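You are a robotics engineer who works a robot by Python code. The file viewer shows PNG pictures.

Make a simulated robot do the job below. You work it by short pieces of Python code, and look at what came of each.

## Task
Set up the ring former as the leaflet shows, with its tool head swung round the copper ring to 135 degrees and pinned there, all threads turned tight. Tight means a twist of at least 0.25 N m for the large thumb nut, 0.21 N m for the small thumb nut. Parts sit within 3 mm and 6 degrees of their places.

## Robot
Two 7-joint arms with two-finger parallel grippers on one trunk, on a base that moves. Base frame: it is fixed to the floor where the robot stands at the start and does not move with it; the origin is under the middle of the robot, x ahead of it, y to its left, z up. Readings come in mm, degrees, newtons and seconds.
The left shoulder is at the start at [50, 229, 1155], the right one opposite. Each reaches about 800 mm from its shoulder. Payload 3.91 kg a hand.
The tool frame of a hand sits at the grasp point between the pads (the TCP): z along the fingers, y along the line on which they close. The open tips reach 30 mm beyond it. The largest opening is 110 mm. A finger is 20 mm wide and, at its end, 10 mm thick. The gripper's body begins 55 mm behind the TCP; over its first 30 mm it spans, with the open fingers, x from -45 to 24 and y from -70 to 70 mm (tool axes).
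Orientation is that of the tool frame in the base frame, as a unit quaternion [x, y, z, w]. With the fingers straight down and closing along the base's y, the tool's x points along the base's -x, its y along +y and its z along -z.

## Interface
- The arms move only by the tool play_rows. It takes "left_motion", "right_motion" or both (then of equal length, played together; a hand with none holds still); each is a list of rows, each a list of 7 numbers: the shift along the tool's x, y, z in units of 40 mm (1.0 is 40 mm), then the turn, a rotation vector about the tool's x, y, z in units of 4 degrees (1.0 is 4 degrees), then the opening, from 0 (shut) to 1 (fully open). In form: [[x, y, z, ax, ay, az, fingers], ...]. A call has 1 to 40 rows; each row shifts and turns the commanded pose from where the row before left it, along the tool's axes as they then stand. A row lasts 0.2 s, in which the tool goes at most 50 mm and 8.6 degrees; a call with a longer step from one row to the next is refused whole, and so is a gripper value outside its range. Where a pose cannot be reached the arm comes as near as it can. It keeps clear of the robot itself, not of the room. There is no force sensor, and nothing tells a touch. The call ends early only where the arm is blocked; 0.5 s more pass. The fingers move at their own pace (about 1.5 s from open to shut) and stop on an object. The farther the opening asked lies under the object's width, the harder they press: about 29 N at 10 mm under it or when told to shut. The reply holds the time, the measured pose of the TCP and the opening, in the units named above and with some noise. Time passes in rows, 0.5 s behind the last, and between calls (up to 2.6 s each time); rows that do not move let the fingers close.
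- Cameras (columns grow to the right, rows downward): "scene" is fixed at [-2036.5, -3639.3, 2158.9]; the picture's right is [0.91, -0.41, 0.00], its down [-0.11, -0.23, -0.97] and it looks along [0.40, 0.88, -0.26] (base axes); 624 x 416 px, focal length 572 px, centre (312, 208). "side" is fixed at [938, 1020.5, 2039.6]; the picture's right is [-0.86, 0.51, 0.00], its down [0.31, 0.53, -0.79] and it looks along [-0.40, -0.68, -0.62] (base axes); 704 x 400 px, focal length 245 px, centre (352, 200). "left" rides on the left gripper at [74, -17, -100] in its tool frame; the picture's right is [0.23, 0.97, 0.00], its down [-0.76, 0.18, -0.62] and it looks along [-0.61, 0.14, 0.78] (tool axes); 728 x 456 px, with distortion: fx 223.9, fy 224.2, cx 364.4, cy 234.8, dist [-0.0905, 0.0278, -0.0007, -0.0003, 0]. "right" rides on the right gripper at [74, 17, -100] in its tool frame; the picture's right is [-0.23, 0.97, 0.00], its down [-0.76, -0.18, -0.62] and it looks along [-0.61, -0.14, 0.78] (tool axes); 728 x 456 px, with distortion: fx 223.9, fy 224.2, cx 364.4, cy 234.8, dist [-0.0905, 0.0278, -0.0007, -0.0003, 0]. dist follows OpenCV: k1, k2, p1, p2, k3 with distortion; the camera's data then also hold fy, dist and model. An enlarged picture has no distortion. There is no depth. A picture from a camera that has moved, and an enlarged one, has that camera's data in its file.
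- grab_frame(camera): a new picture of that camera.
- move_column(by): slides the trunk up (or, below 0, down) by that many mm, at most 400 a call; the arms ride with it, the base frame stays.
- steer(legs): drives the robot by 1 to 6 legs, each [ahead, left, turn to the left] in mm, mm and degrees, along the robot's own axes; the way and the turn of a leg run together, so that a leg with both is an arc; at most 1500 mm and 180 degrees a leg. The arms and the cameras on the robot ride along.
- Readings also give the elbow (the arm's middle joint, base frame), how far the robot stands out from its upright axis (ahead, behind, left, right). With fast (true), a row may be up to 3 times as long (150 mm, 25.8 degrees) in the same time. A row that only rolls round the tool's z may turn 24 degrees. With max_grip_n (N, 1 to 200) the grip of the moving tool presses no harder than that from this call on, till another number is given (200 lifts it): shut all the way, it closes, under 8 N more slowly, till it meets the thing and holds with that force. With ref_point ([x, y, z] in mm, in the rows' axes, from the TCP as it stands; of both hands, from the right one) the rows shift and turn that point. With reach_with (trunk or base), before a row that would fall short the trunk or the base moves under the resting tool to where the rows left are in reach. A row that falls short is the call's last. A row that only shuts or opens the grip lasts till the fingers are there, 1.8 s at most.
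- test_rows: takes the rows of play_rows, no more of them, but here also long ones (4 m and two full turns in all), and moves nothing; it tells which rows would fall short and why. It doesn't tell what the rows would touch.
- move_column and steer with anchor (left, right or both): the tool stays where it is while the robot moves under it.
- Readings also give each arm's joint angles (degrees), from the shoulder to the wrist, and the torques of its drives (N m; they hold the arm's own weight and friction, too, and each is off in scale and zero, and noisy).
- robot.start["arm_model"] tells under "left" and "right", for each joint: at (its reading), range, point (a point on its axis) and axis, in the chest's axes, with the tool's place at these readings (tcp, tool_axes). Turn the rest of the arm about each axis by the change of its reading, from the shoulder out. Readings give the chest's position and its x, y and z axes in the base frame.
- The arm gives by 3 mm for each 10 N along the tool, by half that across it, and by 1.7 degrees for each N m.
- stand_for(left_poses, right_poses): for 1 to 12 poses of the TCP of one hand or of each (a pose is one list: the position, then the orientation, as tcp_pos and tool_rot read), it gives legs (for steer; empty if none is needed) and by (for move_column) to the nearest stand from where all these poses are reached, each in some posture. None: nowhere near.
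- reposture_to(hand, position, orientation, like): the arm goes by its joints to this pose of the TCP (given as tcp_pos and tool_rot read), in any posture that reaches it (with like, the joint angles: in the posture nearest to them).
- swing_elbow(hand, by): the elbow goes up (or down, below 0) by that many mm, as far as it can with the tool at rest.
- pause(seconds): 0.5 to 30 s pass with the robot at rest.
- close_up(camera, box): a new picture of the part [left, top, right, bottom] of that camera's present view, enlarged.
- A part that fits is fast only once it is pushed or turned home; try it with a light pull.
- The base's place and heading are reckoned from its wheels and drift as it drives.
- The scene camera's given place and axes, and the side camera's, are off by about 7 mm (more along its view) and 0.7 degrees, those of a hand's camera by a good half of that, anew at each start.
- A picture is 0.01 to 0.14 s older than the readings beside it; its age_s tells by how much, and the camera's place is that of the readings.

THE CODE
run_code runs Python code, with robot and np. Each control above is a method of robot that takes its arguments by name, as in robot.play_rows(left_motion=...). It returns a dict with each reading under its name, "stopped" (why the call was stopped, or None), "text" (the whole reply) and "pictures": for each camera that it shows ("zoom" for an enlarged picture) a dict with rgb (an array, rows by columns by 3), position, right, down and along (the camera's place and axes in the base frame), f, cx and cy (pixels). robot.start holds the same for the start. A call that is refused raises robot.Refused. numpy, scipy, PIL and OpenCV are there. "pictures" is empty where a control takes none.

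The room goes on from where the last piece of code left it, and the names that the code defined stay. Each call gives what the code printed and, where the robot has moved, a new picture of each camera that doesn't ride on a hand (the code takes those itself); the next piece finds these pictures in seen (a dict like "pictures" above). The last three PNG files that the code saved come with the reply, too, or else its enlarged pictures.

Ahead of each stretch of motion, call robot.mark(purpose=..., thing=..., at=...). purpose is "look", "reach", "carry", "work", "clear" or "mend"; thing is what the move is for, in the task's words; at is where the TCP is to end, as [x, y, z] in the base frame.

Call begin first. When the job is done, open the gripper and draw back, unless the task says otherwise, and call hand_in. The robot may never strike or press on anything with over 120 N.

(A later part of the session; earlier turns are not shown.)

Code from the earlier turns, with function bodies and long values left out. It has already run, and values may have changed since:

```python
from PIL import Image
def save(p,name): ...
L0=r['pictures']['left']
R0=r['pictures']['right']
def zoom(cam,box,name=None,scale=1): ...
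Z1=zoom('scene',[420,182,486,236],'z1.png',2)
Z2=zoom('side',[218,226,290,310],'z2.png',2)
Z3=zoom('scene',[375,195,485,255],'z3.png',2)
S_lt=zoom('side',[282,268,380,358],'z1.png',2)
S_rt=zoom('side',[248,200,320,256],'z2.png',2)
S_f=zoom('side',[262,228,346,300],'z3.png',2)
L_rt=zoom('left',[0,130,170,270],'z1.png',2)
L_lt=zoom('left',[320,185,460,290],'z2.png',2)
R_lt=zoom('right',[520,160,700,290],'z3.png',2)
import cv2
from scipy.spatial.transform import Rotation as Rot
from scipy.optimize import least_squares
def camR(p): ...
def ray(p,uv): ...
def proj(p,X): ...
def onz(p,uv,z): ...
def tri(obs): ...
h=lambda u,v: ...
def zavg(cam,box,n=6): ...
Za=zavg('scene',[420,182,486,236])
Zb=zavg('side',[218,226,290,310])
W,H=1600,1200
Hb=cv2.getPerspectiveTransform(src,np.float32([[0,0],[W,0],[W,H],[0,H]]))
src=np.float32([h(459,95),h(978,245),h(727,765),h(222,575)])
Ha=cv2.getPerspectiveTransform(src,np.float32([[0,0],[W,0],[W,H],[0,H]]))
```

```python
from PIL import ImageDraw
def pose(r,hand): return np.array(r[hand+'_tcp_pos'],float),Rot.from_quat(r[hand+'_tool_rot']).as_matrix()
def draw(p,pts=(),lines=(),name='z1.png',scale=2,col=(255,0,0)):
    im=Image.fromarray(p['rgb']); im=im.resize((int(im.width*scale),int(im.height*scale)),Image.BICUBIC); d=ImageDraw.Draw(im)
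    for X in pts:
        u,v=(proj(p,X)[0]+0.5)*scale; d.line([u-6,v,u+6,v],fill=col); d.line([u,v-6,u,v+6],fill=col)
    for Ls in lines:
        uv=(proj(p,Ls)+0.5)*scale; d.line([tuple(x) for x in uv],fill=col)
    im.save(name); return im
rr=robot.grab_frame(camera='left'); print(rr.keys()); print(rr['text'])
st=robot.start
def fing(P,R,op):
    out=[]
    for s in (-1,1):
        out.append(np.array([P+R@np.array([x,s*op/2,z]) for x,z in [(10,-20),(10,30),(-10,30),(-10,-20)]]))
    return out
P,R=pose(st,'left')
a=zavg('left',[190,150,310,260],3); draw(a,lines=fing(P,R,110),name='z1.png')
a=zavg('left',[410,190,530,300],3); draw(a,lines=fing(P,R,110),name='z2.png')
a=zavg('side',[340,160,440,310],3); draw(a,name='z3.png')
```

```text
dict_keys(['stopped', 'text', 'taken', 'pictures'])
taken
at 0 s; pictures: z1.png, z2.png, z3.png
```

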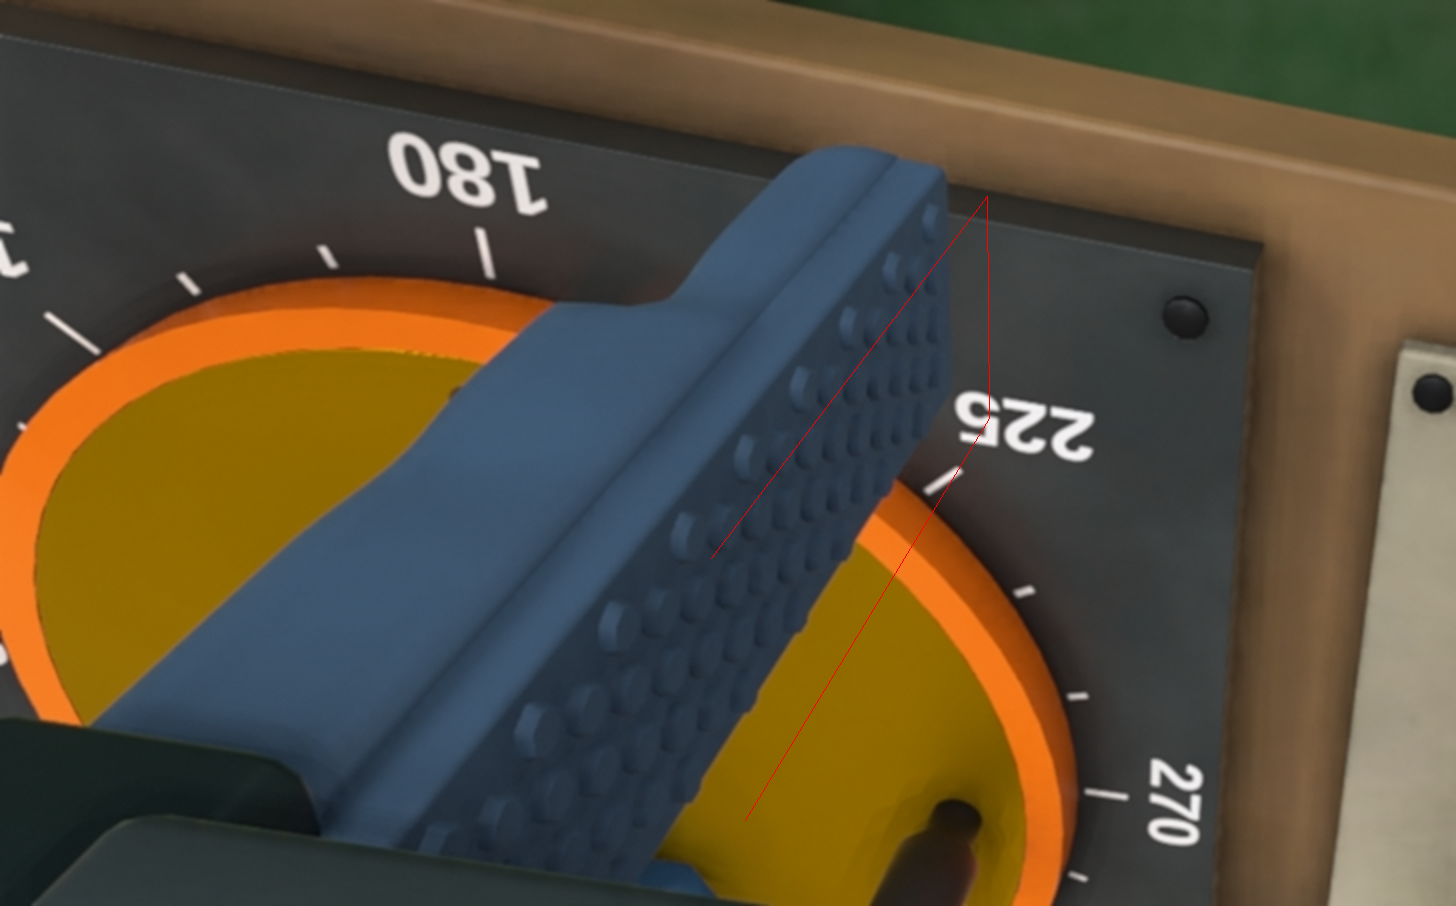

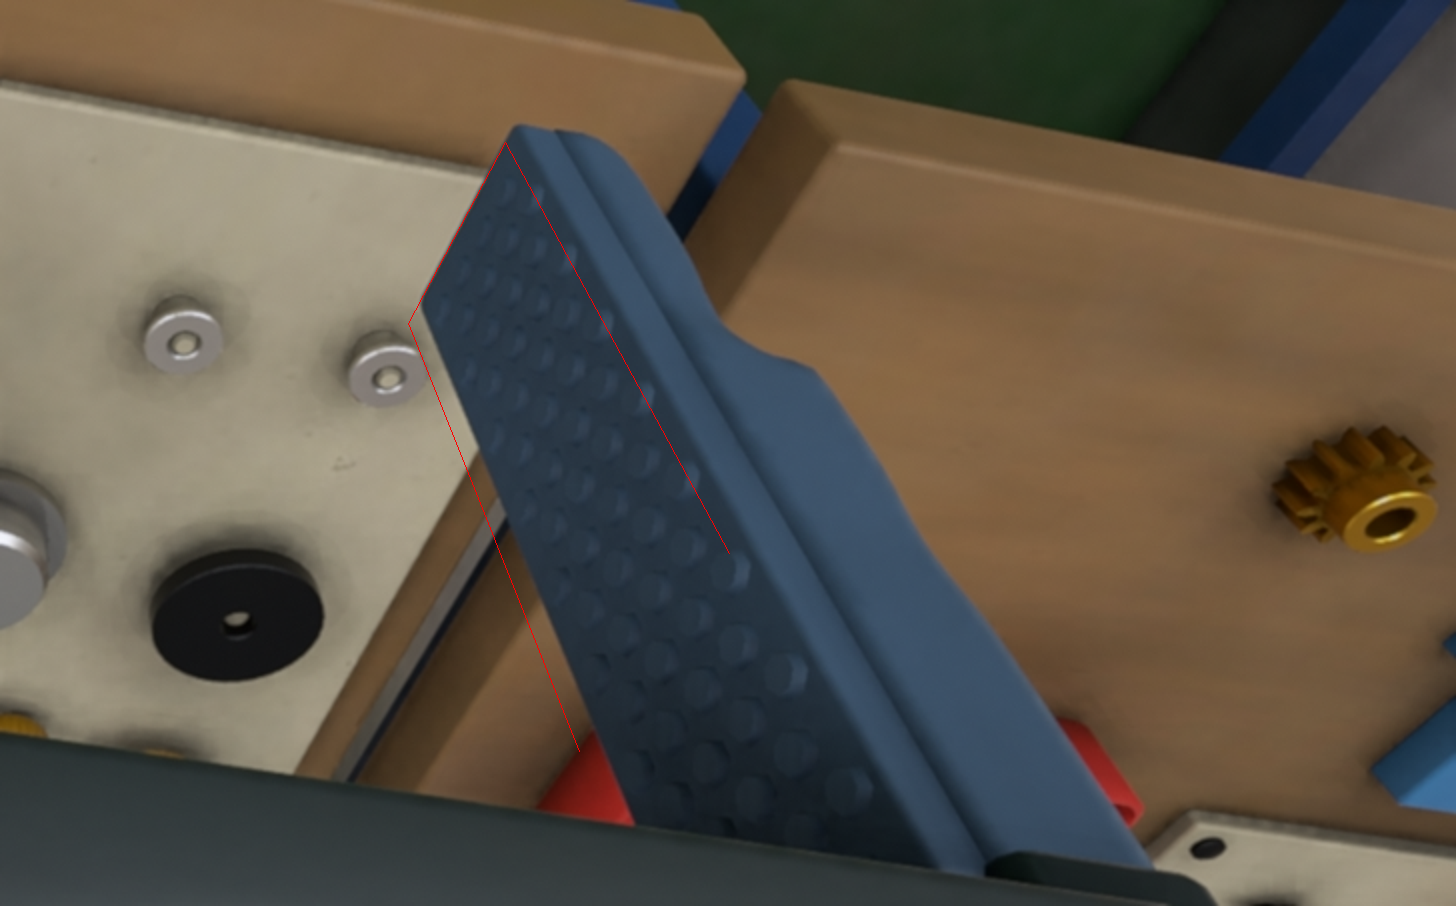

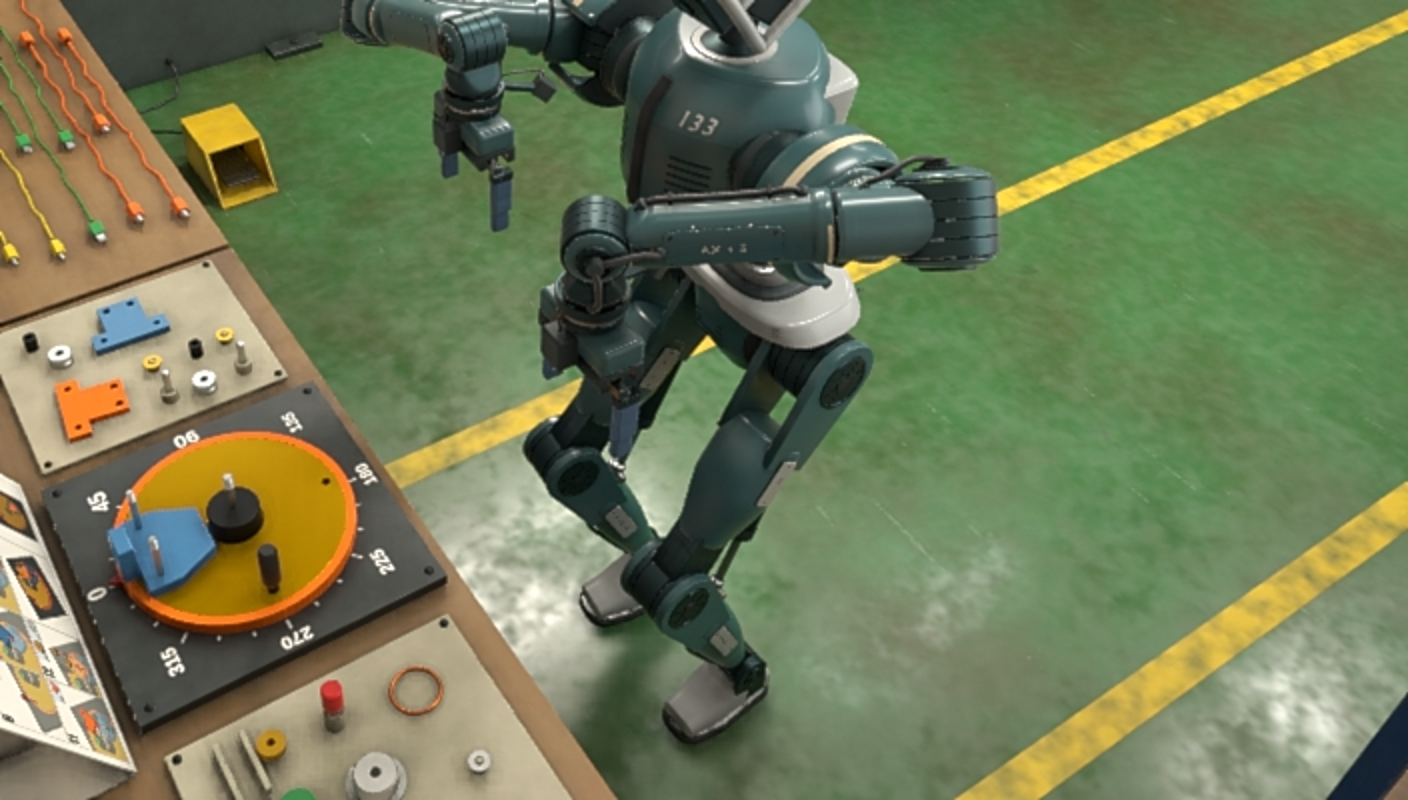

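```python
rough={}
for n,uv,z in [('ring',(748,190),831),('pin',(607,186),878),('mandrel',(681,326),851),('black',(742,468),846),('brass',(577,568),842),('green',(551,384),842),('nutA',(507,277),840),('nutB',(563,465),840),('wA',(854,307),839),('wB',(908,393),839),
   ('s1',(795,78),830),('s2',(350,306),830),('s3',(527,711),830),('s4',(1016,411),830),('railA',(415,285),840),('railA2',(457,382),840),('railB',(460,260),840),('railB2',(503,354),840)]:
    rough[n]=onz(S_lt,h(*uv),z)
for n,uv,z in [('spA',(412,331),848),('spB',(855,347),848),('roA',(493,374),845),('roB',(879,442),845),('bwA',(741,397),840),('bwB',(935,323),840),('axA',(776,425),868),('axB',(976,348),868),
   ('b1',(618,262),838),('b2',(682,241),838),('b3',(610,341),838),('b4',(752,292),838),('o1',(638,462),837),('o2',(652,508),837),('o3',(514,470),837),('o4',(542,573),837),('t1',(1078,428),830),('t2',(885,137),830),('t3',(315,338),830),('t4',(461,674),830)]:
    rough[n]=onz(S_rt,h(*uv),z)
for n,uv,z in [('stud',(667,238),925),('st1',(463,270),925),('st2',(511,367),925),('handle',(751,390),920),('hole',(872,247),858),('f1',(833,59),841),('f2',(1087,433),841),('f3',(504,718),841),('f4',(310,272),841)]:
    rough[n]=onz(S_f,h(*uv),z)
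for k,v in rough.items(): print(k,v)
AM=robot.start['arm_model']
def fk(hand,q,full=False):
    m=AM[hand]; R=np.eye(3); t=np.zeros(3); pts=[];axs=[]
    for i in range(7):
        a=np.array(m['axis'][i]);a=a/np.linalg.norm(a); p=np.array(m['point'][i])
        pts.append(R@p+t); axs.append(R@a)
        Ri=Rot.from_rotvec(a*np.radians(q[i]-m['at'][i])).as_matrix()
        t=R@(p-Ri@p)+t; R=R@Ri
    P=R@np.array(m['tcp'])+t; RR=R@np.array(m['tool_axes']).T
    return (P,RR,np.array(pts),np.array(axs)) if full else (P,RR)
def Rdown(yaw=0,tilt=0):
    # yaw: heading of the camera's view (deg, ccw from +x); tilt: fingers lean forward
    return Rot.from_euler('z',yaw,degrees=True).as_matrix()@Rot.from_euler('y',-tilt,degrees=True).as_matrix()@np.diag([-1.,1,-1])
def quat(R): return list(Rot.from_matrix(R).as_quat())
def P7(P,R): return [float(x) for x in list(P)+quat(R)]
Lp=[P7(np.r_[rough[n][:2],860],Rdown(0)) for n in ['ring','brass','wB','nutA']]+[P7([710,60,z],Rdown(0)) for z in (900,1000)]+[P7([790,140,900],Rdown(0)),P7([620,-20,960],Rdown(0))]
Rp=[P7(np.r_[rough[n][:2],860],Rdown(0)) for n in ['spA','bwB','o3','b1']]+[P7([680,20,z],Rdown(0)) for z in (900,1000)]
r=robot.stand_for(left_poses=Lp,right_poses=Rp); print(r)
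```

```text
ring [629.11 328.61 831.  ]
pin [711.5 310.7 878. ]
mandrel [707.34 396.83 851.  ]
black [713.97 484.22 846.  ]
brass [812.57 484.63 842.  ]
green [783.95 385.54 842.  ]
nutA [779.76 311.6  840.  ]
nutB [796.52 429.95 840.  ]
wA [613.24 431.5  839.  ]
wB [612.65 491.46 839.  ]
s1 [565.74 272.84 830.  ]
s2 [864.78 275.61 830.  ]
s3 [862.03 530.42 830.  ]
s4 [563.18 527.5  830.  ]
railA [828.14 288.73 840.  ]
railA2 [828.93 356.28 840.  ]
railB [799.49 287.37 840.  ]
railB2 [800.15 354.23 840.  ]
spA [ 830.93 -377.78  848.  ]
spB [ 647.5  -255.73  848.  ]
roA [ 804.84 -330.78  845.  ]
roB [ 659.86 -190.99  845.  ]
bwA [ 705.36 -259.21  840.  ]
bwB [ 605.35 -260.39  840.  ]
axA [ 702.81 -202.95  868.  ]
axB [ 602.56 -203.93  868.  ]
b1 [ 726.63 -387.07  838.  ]
b2 [ 693.64 -385.97  838.  ]
b3 [ 747.74 -332.35  838.  ]
b4 [ 675.56 -330.81  838.  ]
o1 [ 761.44 -245.03  837.  ]
o2 [ 765.08 -212.33  837.  ]
o3 [ 813.73 -269.94  837.  ]
o4 [ 821.43 -198.17  837.  ]
t1 [ 570.14 -166.04  830.  ]
t2 [ 572.64 -420.58  830.  ]
t3 [ 872.22 -418.5   830.  ]
t4 [ 869.8  -163.57  830.  ]
stud [710.21  47.27 925.  ]
st1 [809.56  13.31 925.  ]
st2 [808.59  86.25 925.  ]
handle [709.22 157.19 920.  ]
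hole [600.67  53.18 858.  ]
f1 [ 554.56 -107.03  841.  ]
f2 [551.13 212.81 841.  ]
f3 [870.32 215.1  841.  ]
f4 [ 874.02 -104.94  841.  ]
{'stopped': None, 'text': 'legs: [[300.0, -75.0, 0.0]]\nby: -100.0', 'legs': [[300.0, -75.0, 0.0]], 'by': -100.0, 'pictures': {}}
at 0 s; pictures: scene, side
```

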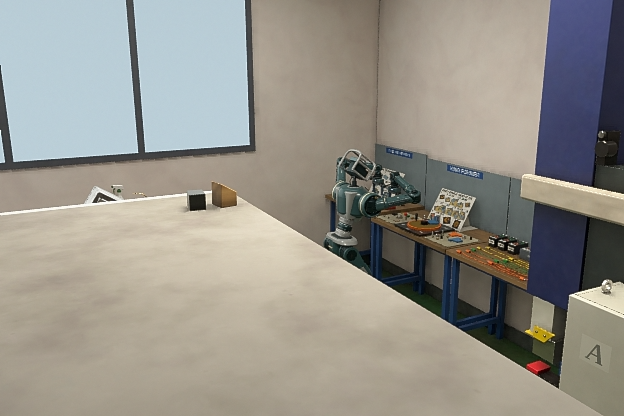

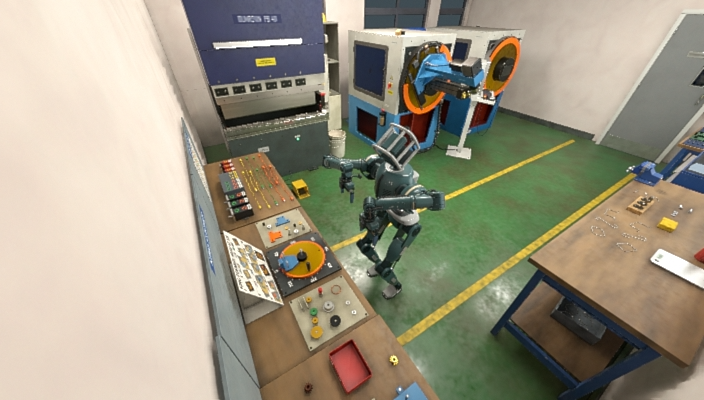

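```python
import time
def ik(hand,P,R,q0,chest,wq=0.02):
    lo,hi=np.array(AM[hand]['range']).T
    def f(q):
        p,r=fk(hand,q)
        return np.r_[p+chest-P,Rot.from_matrix(r@R.T).as_rotvec()*300,wq*(q-q0)]
    s=least_squares(f,np.clip(q0,lo+1,hi-1),bounds=(lo,hi))
    return s.x,np.linalg.norm(s.fun[:6])
ch=np.array([270,50,1155.])
qL=np.array(st['left_joint angles']); qR=np.array(st['right_joint angles'])
for n,P,y in [('brass',[812,485,865],0),('wB',[612,491,865],0),('nutA',[780,311,865],0),('stud',[712,53,920],0),('stud',[712,53,1000],0),('pinhole',[790,131,910],0),('st',[668,-41,940],0),('st',[618,9,940],0),('handle',[790,-25,930],0)]:
    q,e=ik('left',np.array(P),Rdown(y),qL,ch); print('L',n,q,round(e,1),fk('left',q,True)[2][3]+ch)
qRf=qR+np.array([0,0,0,0,180,-2*qR[5],180])
for n,P,y in [('spA',[831,-378,865],0),('bwB',[605,-260,865],0),('blue',[710,-365,860],-90),('or',[780,-230,860],175),('head',[670,10,920],45),('head',[618,9,1000],45)]:
    q,e=ik('right',np.array(P),Rdown(y),qRf,ch); print('R',n,q,round(e,1),fk('right',q,True)[2][3]+ch)
a=zavg('scene',[320,200,480,340],2); draw(a,name='z1.png')
```

```text
L brass [-66.   147.     9.57  66.35 150.63 -48.29  -6.87] 9.7 [ 567.14  445.06 1243.51]
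L wB [-38.27  92.49  17.72 112.    83.9  -70.22  24.25] 0.0 [ 347.    588.43 1158.55]
L nutA [-66.   147.    32.59  89.28 117.14 -48.86  35.7 ] 10.7 [ 569.68  438.83 1247.77]
L stud [-66.   147.    59.84 114.43 101.66 -57.16  73.97] 113.5 [ 570.16  433.36 1255.4 ]
L stud [-66.   147.    70.95 111.29 106.34 -68.93  73.31] 93.9 [ 569.54  432.01 1258.97]
L pinhole [-66.   147.    53.44 101.41 106.16 -56.6   58.44] 90.7 [ 570.31  434.39 1253.43]
L st [-66.   147.    66.77 121.35 101.5  -56.39  82.74] 172.7 [ 569.83  432.45 1257.61]
L st [-66.   147.    66.49 126.52  99.98 -59.15  87.87] 124.8 [ 569.84  432.49 1257.52]
L handle [-66.   147.    62.51 108.65 103.98 -54.02  68.87] 195.7 [ 570.05  432.99 1256.25]
R spA [ 77.13  48.39 -86.35  56.01  86.24 -80.27   7.67] 0.0 [ 535.52 -397.56 1107.01]
R bwB [ 73.3   76.35 -92.9  126.02  75.3  -77.01  51.45] 0.0 [ 408.36 -475.57 1127.4 ]
R blue [ 72.76  70.84 -87.25  94.2   83.27 -76.94 113.99] 0.0 [ 435.45 -465.31 1120.13]
R or [  79.46   48.11  -93.44   85.67   83.71  -78.26 -136.58] 0.0 [ 537.88 -396.49 1113.2 ]
R head [ 82.61  23.53 -89.92 105.73  82.69 -89.08  37.25] 0.0 [ 609.8  -284.46 1117.39]
R head [ 87.33  24.2  -80.53 116.75  91.6  -98.58  47.47] 0.0 [ 610.7  -288.12 1144.72]
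at 0 s; pictures: z1.png
```

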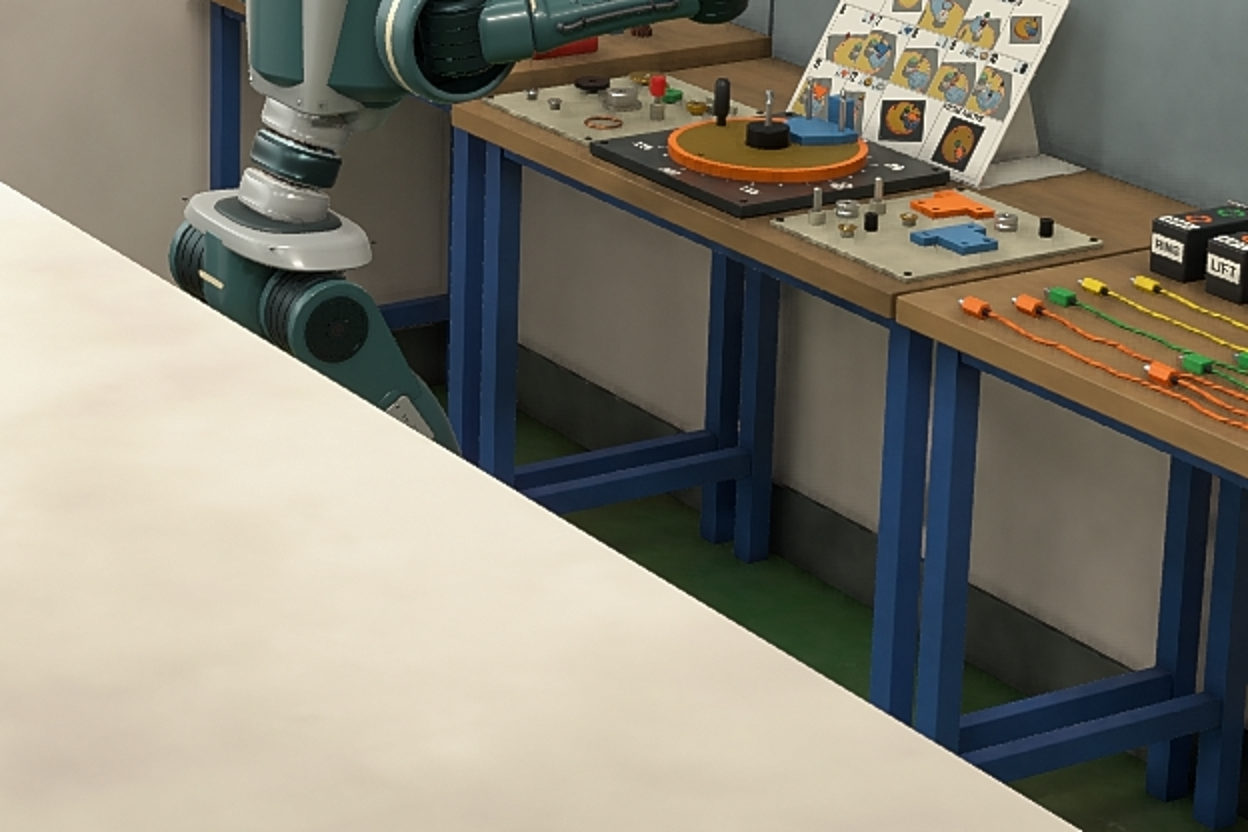

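```python
rng=np.random.default_rng(0)
def allik(hand,P,R,chest,n=40):
    lo,hi=np.array(AM[hand]['range']).T; out=[]
    for i in range(n):
        q,e=ik(hand,np.array(P,float),R,rng.uniform(lo,hi),chest,0.002)
        if e<0.5:
            el=fk(hand,q,True)[2][3]+chest; m=np.min(np.minimum(q-lo,hi-q)); out.append((m,q,el))
    out.sort(key=lambda x:-x[0]); return out
for m,q,el in allik('left',[712,53,930],Rdown(0),ch)[:12]: print(round(m),q,el)
print()
for m,q,el in allik('left',[812,485,865],Rdown(0),ch)[:12]: print(round(m),q,el)
```

```text
36 [ 100.26   12.54 -109.01   91.66  -80.03   73.21 -104.03] [ 622.95  327.88 1203.2 ]
35 [  93.99   14.18 -101.18   91.67   93.63  -79.71   76.78] [ 624.86  335.99 1172.35]
35 [ 101.25   12.19 -110.24   91.66  -78.98   72.18 -104.23] [ 622.4   326.19 1208.05]
29 [  88.22   14.93  -94.1    91.65  -91.86   85.5  -103.15] [ 624.45  339.65 1144.06]
29 [ 107.01    9.69 -117.52   91.67  107.63  -66.02   74.1 ] [ 617.75  313.73 1236.42]
27 [ 86.19  15.03 -91.57  91.68  86.25 -87.55  76.77] [ 623.84  340.13 1134.18]
21 [  79.95   14.79  -83.94   91.65  -99.63   93.7  -103.97] [ 620.46  338.96 1103.83]
11 [  70.03   12.7   -71.63   91.68   70.38 -103.57   73.45] [ 610.27  328.68 1056.19]
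5 [ 124.78   -5.24 -141.93   91.66  139.67  -45.98   58.19] [ 581.61  238.49 1317.51]
3 [  61.48    8.99  -60.78   91.68   60.16 -112.17   69.3 ] [ 596.05  310.24 1016.04]
0 [  58.69    7.33  -57.15   91.68   56.26 -115.     67.38] [ 590.1   301.9  1003.32]
0 [  58.69    7.33  -57.15   91.68   56.26 -115.     67.38] [ 590.1   301.9  1003.32]

26 [ 62.19  50.13 -59.3   62.38  70.64 -89.34   7.61] [ 512.13  505.92 1065.12]
24 [  96.09   49.63 -123.25   62.37  107.88  -66.97    7.9 ] [ 533.45  504.37 1166.74]
20 [ 96.87  -2.53 124.89  62.39  65.82  63.65 128.05] [ 629.55  281.71 1180.78]
19 [  98.27   48.61 -127.85   62.37  111.07  -65.27    7.24] [ 536.27  501.16 1174.01]
16 [ 87.44  -7.04 106.39  62.38  84.4   74.05 125.09] [ 629.44  260.01 1135.54]
15 [ 71.39  -7.51  77.    62.37 111.12  90.35 127.33] [ 615.1   257.76 1060.35]
15 [ 85.2   -7.61 102.23  62.38  88.26  76.41 124.94] [ 628.4   257.31 1124.89]
15 [ 61.64  -3.5   58.22  62.36 129.25  99.72 132.8 ] [ 598.18  277.01 1016.8 ]
15 [ 79.66  -8.3   92.1   62.38  97.46  82.11 125.23] [ 624.46  254.01 1098.71]
13 [  48.32   38.95  -24.03   62.38   44.6  -102.33   -0.64] [ 515.96  467.55 1004.87]
10 [  46.47   34.84  -15.53   62.38   36.46 -105.27   -4.17] [519.89 451.69 991.57]
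7 [  52.41    4.96   36.95   62.38  -27.15 -107.89  -36.85] [573.62 317.74 979.88]
at 0 s; pictures: none, as the robot has not moved
```

```python
# keep start views of the fingers for calibration
FL0=[zavg('left',[190,150,310,260],4),zavg('left',[410,190,530,300],4)]
FR0=[zavg('right',[200,190,320,300],4),zavg('right',[420,150,540,260],4)]
robot.mark(purpose='reach',thing='ring former and its parts',at=[690,340,1125])
r=robot.steer(legs=[[270,50,0]]); print(r['text']); last=r
L1=robot.grab_frame(camera='left')['pictures']['left']; R1=robot.grab_frame(camera='right')['pictures']['right']
draw(L1,name='z1.png'); draw(R1,name='z2.png')
```

```text
clock: 2.2
left_tcp_pos: [690.4, 340.4, 1123.2]
left_tool_rot: [-0.001, 1.0, 0.0, 0.0]
left_opening: 109.8
left_joint angles: [-26.7, 133.3, 35.3, 104.2, 127.0, -81.8, 34.6]
left_joint torques: [7.8, 5.22, 4.35, -2.76, 0.05, -0.02, 0.0]
left_elbow: [433.7, 498.8, 1345.0]
right_tcp_pos: [619.7, -11.1, 1124.2]
right_tool_rot: [-0.001, 1.0, 0.0, 0.0]
right_opening: 109.9
right_joint angles: [99.9, 25.3, -69.7, 111.6, -71.7, 108.9, -89.0]
right_joint torques: [11.26, 0.73, 4.57, -2.33, -0.06, 0.04, -0.33]
right_elbow: [610.6, -294.0, 1210.2]
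trunk travel left (down, up): [-375.0, 128.0]
robot x, y, heading: [268.0, 49.2, -0.0]
stands out: [467.0, 295.0, 522.0, 408.0]
chest position: [272.1, 51.5, 1154.2]
chest axes: [[1.0, 0.0028, -0.0004], [-0.0028, 1.0, -0.0001], [0.0004, 0.0001, 1.0]]
at 2 s; pictures: scene, side, z1.png, z2.png
```

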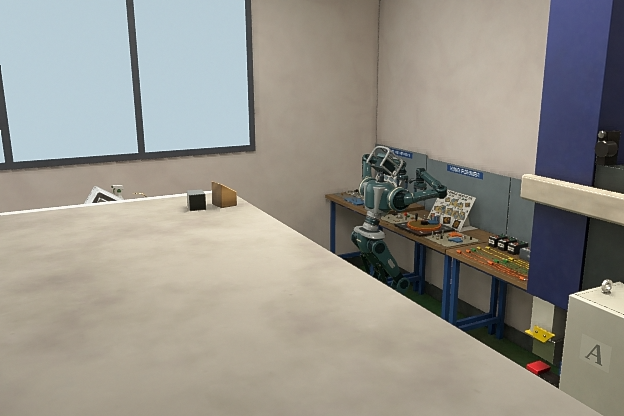

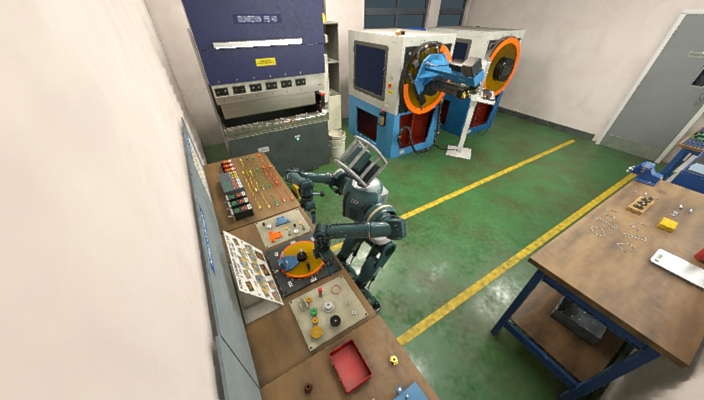

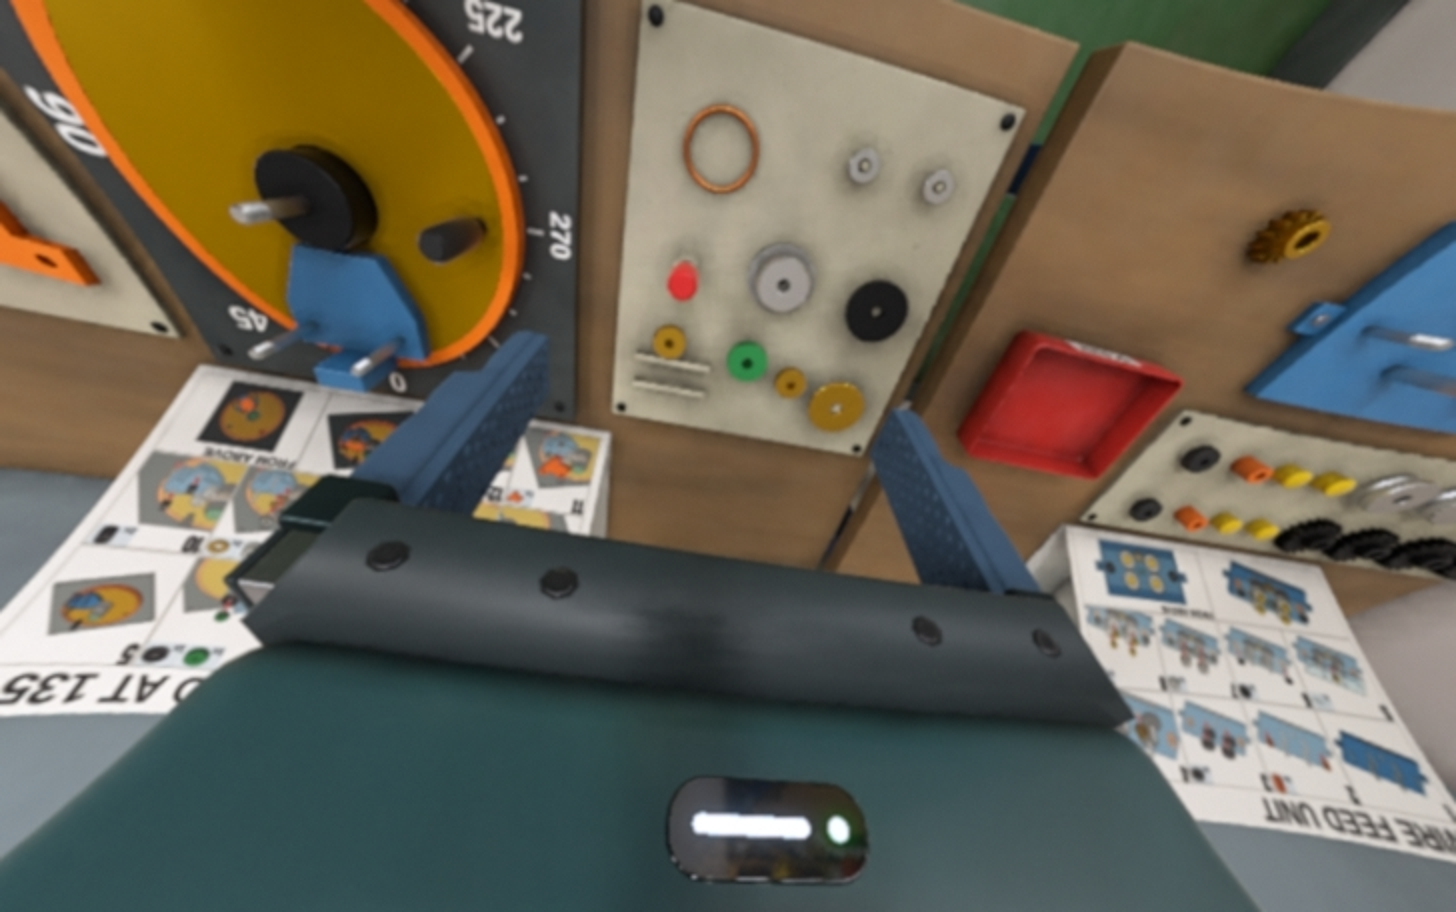

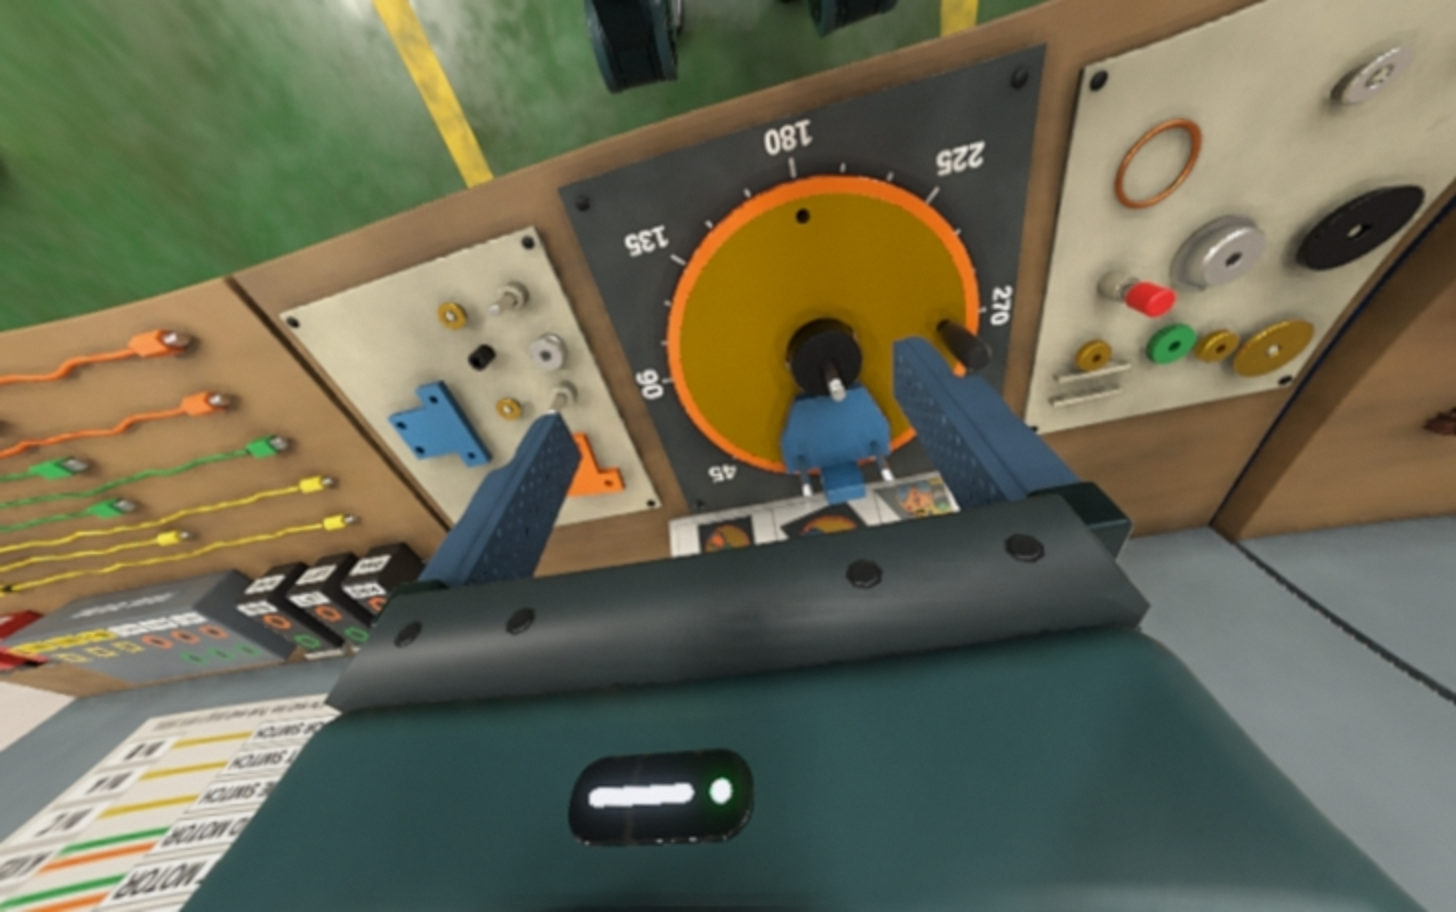

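```python
np.set_printoptions(precision=4,suppress=True,linewidth=160)
t=time.time()
for i in range(5):
    p=robot.close_up(camera='left',box=[300,100,421,176])['pictures']['zoom']; print(p['position'],p['right'],p['along'],p['f'],p['cx'],p['cy'],p.get('fy'),p['rgb'].shape)
print(time.time()-t)
for i in range(3):
    p=robot.grab_frame(camera='left')['pictures']['left']; print(p['position'],p['right'],p['along'])
print([m for m in dir(robot) if not m.startswith('_')])
for hand,p in (('left',L0),('right',R0)):
    P,R=pose(st,hand); print(R.T@(p['position']-P)); print(camR(p)@R)
for hand,p in (('left',L1),('right',R1)):
    P,R=pose(last,hand); print(R.T@(p['position']-P)); print(camR(p)@R)
```

```text
[ 616.9  324.  1223.2] [-0.23    0.9732  0.0005] [ 0.6058  0.1436 -0.7825] 1261.0 386.6 785.9 None (453, 728, 3)
[ 616.9  324.  1223.2] [-0.23    0.9732  0.0005] [ 0.6058  0.1436 -0.7825] 1261.0 386.6 785.9 None (453, 728, 3)
[ 616.9  324.  1223.2] [-0.23    0.9732  0.0005] [ 0.6058  0.1436 -0.7825] 1261.0 386.6 785.9 None (453, 728, 3)
[ 616.9  324.  1223.2] [-0.23    0.9732  0.0005] [ 0.6058  0.1436 -0.7825] 1261.0 386.6 785.9 None (453, 728, 3)
[ 616.9  324.  1223.2] [-0.23    0.9732  0.0005] [ 0.6058  0.1436 -0.7825] 1261.0 386.6 785.9 None (453, 728, 3)
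2.942800998687744
[ 616.9  324.  1223.2] [-0.23    0.9732  0.0005] [ 0.6058  0.1436 -0.7825]
[ 616.9  324.  1223.2] [-0.23    0.9732  0.0005] [ 0.6058  0.1436 -0.7825]
[ 616.9  324.  1223.2] [-0.23    0.9732  0.0005] [ 0.6058  0.1436 -0.7825]
['Refused', 'start']
[ 74.2 -16.3 -99.9]
[[ 0.2272  0.9739  0.0005]
 [-0.7615  0.178  -0.6232]
 [-0.607   0.1413  0.782 ]]
[ 74.5341  16.951  -99.5   ]
[[-0.2264  0.9741  0.0004]
 [-0.763  -0.1771 -0.6218]
 [-0.6055 -0.1411  0.7832]]
[  73.5327  -16.253  -100.    ]
[[ 0.2281  0.9737 -0.0005]
 [-0.762   0.1782 -0.6227]
 [-0.6061  0.1424  0.7825]]
[  72.7655   17.3456 -100.5   ]
[[-0.2268  0.9739 -0.0002]
 [-0.7627 -0.1777 -0.6218]
 [-0.6056 -0.1409  0.7832]]
at 2 s; pictures: 062_zoom.png, 063_zoom.png, 064_zoom.png
```

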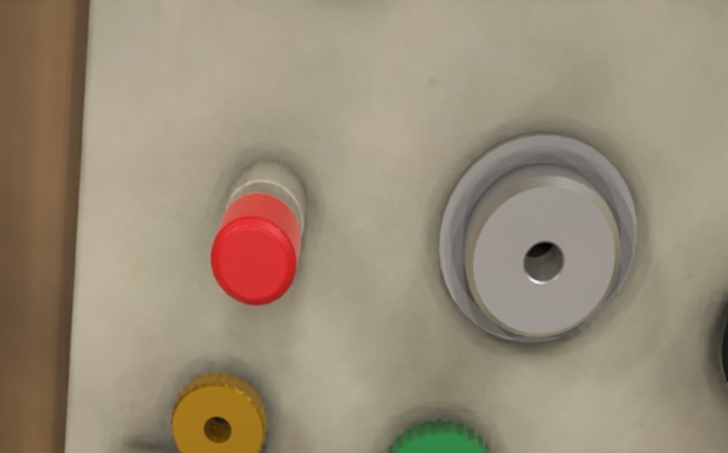

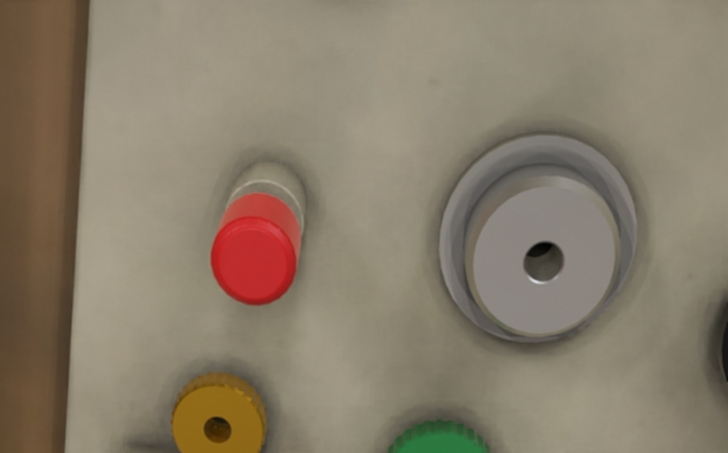

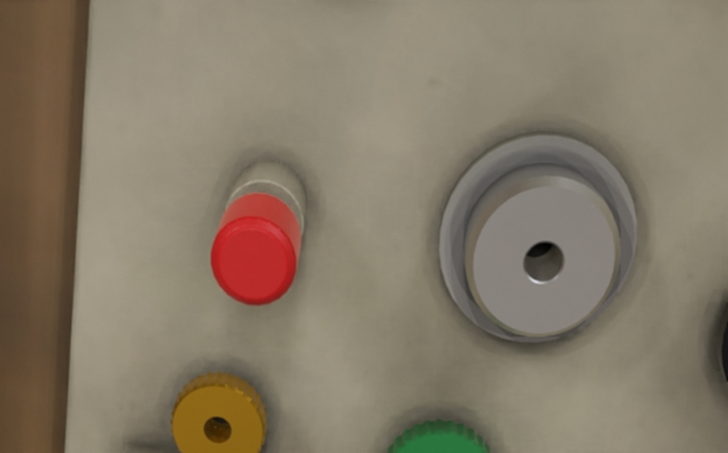

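```python
import pickle,os
from scipy import ndimage as ndi
np.set_printoptions(precision=2,suppress=True,linewidth=160)
DELTA={'left':np.zeros(6),'right':np.zeros(6)}   # camera-frame shift (mm) and turn (deg)
def orth(M):
    U,_,V=np.linalg.svd(M); return U@V
def corr(p,cam,dl=None):
    d=DELTA[cam] if dl is None else dl
    g=p.get('given') or (np.array(p['position'],float),orth(camR(p)))
    C=g[1].T; q=dict(p); q['given']=g; q['cam']=cam
    q['position']=g[0]+C@d[:3]; C2=C@Rot.from_rotvec(np.radians(d[3:])).as_matrix()
    q['right'],q['down'],q['along']=C2.T; return q
def frame(cam):
    p=robot.grab_frame(camera=cam)['pictures'][cam]; return corr(p,cam) if cam in DELTA else p
def look(cam,X,w=110,F=None,n=1):
    F=F or frame(cam); u,v=proj(F,X)[0]; Hh,Ww=F['rgb'].shape[:2]; hh=w*Hh/Ww
    u=np.clip(u,w/2,Ww-w/2); v=np.clip(v,hh/2,Hh-hh/2)
    p=zavg(cam,[float(u-w/2),float(v-hh/2),float(u+w/2),float(v+hh/2)],n)
    return corr(p,cam) if cam in DELTA else p
def sample(p,X,order=1):
    uv=proj(p,X.reshape(-1,3)).reshape(X.shape[:-1]+(2,))-0.5
    return cv2.remap(p['rgb'],uv[...,0].astype(np.float32),uv[...,1].astype(np.float32),cv2.INTER_CUBIC,borderValue=(255,0,255))
def ortho(p,c,half,res=0.1):
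    n=int(round(2*half/res)); g=(np.arange(n)+0.5)*res-half
    X=np.zeros((n,n,3)); X[...,0]=c[0]-g[:,None]; X[...,1]=c[1]-g[None,:]; X[...,2]=c[2]   # up = +x, left = +y
    return sample(p,X),X
def sheet(ims,name,cols=6,size=240,labels=None):
    rows=(len(ims)+cols-1)//cols; S=Image.new('RGB',(cols*size,rows*size)); d=ImageDraw.Draw(S)
    for i,a in enumerate(ims):
        im=a if isinstance(a,Image.Image) else Image.fromarray(a)
        S.paste(im.resize((size,size),Image.BICUBIC),((i%cols)*size,(i//cols)*size))
        if labels: d.text(((i%cols)*size+3,(i//cols)*size+3),labels[i],fill=(0,255,0))
    S.save(name)
LM={k:rough[k].copy() for k in ['s1','s2','s3','s4','t1','t2','t3','t4']}
C0=np.array([712.5,54,841.])
for a in range(0,360,45): LM['n%d'%a]=C0+np.array([np.cos(np.radians(a)),-np.sin(np.radians(a)),0])*155
def visible(F,X):
    c=camR(F)@(X-F['position'])
    if c[2]<20 or np.hypot(c[0],c[1])/c[2]>2.0: return False
    u,v=proj(F,X)[0]; return 12<u<716 and 12<v<330
V1={}
ims=[];labs=[]
for cam in ('left','right'):
    F=frame(cam); V1[cam]={}
    for k,X in LM.items():
        if visible(F,X):
            p=look(cam,X,110,F); V1[cam][k]=p; ims.append(ortho(p,X,24,0.2)[0]); labs.append(cam[0]+k)
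sheet(ims,'z1.png',7,200,labs)
```

```text
at 2 s; pictures: z1.png
```

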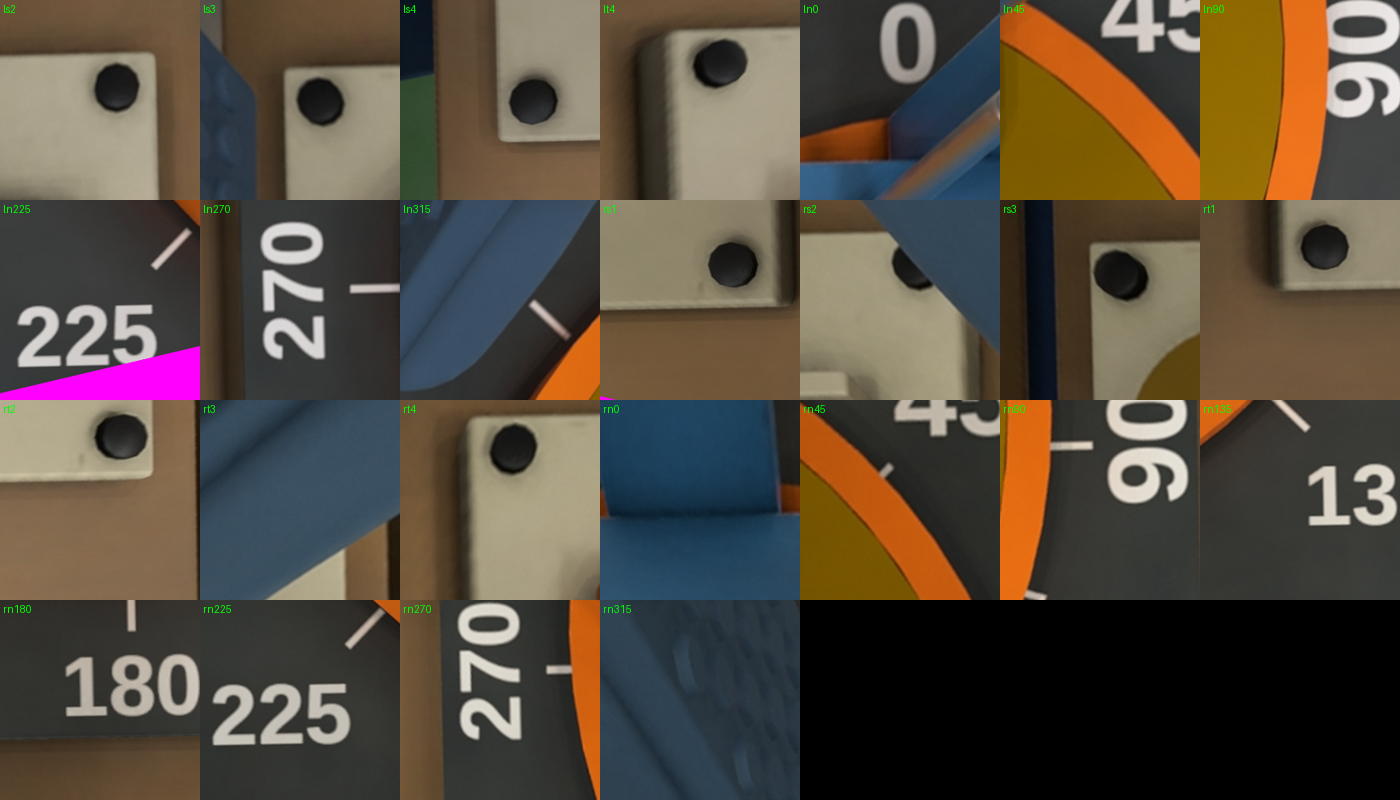

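```python
VIEWS={}
class View:
    def __init__(s,cam,name=None):
        s.cam=cam; s.F=robot.grab_frame(camera=cam)['pictures'][cam]; s.given=(np.array(s.F['position'],float),orth(camR(s.F))); s.tiles=[]; s.extra=np.zeros(6); s.obs={}; s.name=name
        if name: VIEWS[name]=s
    def pose(s,dl=None,extra=None):
        d=(DELTA[s.cam] if dl is None else dl)+(s.extra if extra is None else extra); C=s.given[1].T
        return s.given[0]+C@d[:3], C@Rot.from_rotvec(np.radians(d[3:])).as_matrix()
    def pic(s,t):
        o,C=s.pose(); q=dict(t); q['position']=o; q['right'],q['down'],q['along']=C.T; return q
    def full(s): return s.pic(s.F)
    def box(s,u,v,w=108):
        hh=w*456/728; u=np.clip(u,w/2,728-w/2); v=np.clip(v,hh/2,456-hh/2)
        t=robot.close_up(camera=s.cam,box=[float(u-w/2),float(v-hh/2),float(u+w/2),float(v+hh/2)])['pictures']['zoom']; s.tiles.append(t); return s.pic(t)
    def add(s,X,w=108):
        u,v=proj(s.full(),X)[0]; return s.box(u,v,w)
    def mosaic(s,u0=0,v0=0,u1=728,v1=290):
        for v in np.linspace(v0+34,v1-34,max(1,int(np.ceil((v1-v0-68)/60))+1)):
            for u in np.linspace(u0+54,u1-54,max(1,int(np.ceil((u1-u0-108)/98))+1)): s.box(u,v)
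        return s
    def xy(s,X):
        o,C=s.pose(); c=(np.asarray(X,float)-o)@C; return c[...,:2]/c[...,2:3]
    def rayxy(s,xy):
        o,C=s.pose(); d=C@np.r_[xy,1.]; return o,d/np.linalg.norm(d)
    def onz(s,xy,z):
        o,d=s.rayxy(xy); return o+d*(z-o[2])/d[2]
    def samp_xy(s,xy):
        out=np.zeros(xy.shape[:-1]+(3,),np.uint8); out[...]=(255,0,255); best=np.full(xy.shape[:-1],1.0)
        for t in s.tiles:
            u=xy[...,0]*t['f']+t['cx']-0.5; v=xy[...,1]*t['f']+t['cy']-0.5; Hh,Ww=t['rgb'].shape[:2]
            m=np.minimum(np.minimum(u,Ww-1-u),np.minimum(v,Hh-1-v)); m=np.where(m>1,np.minimum(m,40)*t['f']/1000+1,0); k=m>best
            if k.any():
                im=cv2.remap(t['rgb'],u.astype(np.float32),v.astype(np.float32),cv2.INTER_CUBIC); out[k]=im[k]; best[k]=m[k]
        return out
    def samp(s,X): return s.samp_xy(s.xy(X))
    def ortho(s,c,half,res=0.1):
        n=int(round(2*half/res)); g=(np.arange(n)+0.5)*res-half
        X=np.zeros((n,n,3)); X[...,0]=c[0]-g[:,None]; X[...,1]=c[1]-g[None,:]; X[...,2]=c[2]
        return s.samp(X),X
    def aim(s,c,half,n=600):
        # upright virtual camera aimed at c; half = half width in mm at c
        o,C=s.pose(); a=np.array(c,float)-o; D=np.linalg.norm(a); a/=D; r=np.cross(a,[0,0,1.]); r/=np.linalg.norm(r); dn=np.cross(a,r)
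        f=n/2/half*D; g=(np.arange(n)+0.5-n/2)/f
        X=o+a+g[None,:,None]*r+g[:,None,None]*dn
        return dict(rgb=s.samp(X),position=o,right=r,down=dn,along=a,f=f,cx=n/2,cy=n/2)
def draw(p,pts=(),lines=(),name=None,scale=1,col=(255,0,0)):
    im=Image.fromarray(p['rgb']); im=im.resize((int(im.width*scale),int(im.height*scale)),Image.BICUBIC); d=ImageDraw.Draw(im)
    for X in pts:
        u,v=(proj(p,X)[0])*scale-0.5; d.line([u-5,v,u+5,v],fill=col); d.line([u,v-5,u,v+5],fill=col)
    for Ls in lines:
        uv=(proj(p,Ls))*scale
        for a in uv: d.point((int(a[0]),int(a[1])),fill=col)
    if name: im.save(name)
    return im
def circ(c,r,n=90):
    t=np.linspace(0,2*np.pi,n,endpoint=False); return np.array(c,float)+r*np.c_[np.cos(t),np.sin(t),0*t]
t=time.time()
vL1=View('left','L1').mosaic(0,0,600,260); vR1=View('right','R1').mosaic(120,0,728,290)
print(time.time()-t,len(vL1.tiles),len(vR1.tiles))
Image.fromarray(vL1.ortho([715,390,830],170,0.28)[0]).save('z1.png')
Image.fromarray(vR1.ortho([720,50,841],190,0.3)[0]).save('z2.png')
Image.fromarray(vR1.ortho([720,-300,830],170,0.28)[0]).save('z3.png')
```

```text
84.79383516311646 35 35
at 2 s; pictures: z1.png, z2.png, z3.png
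```

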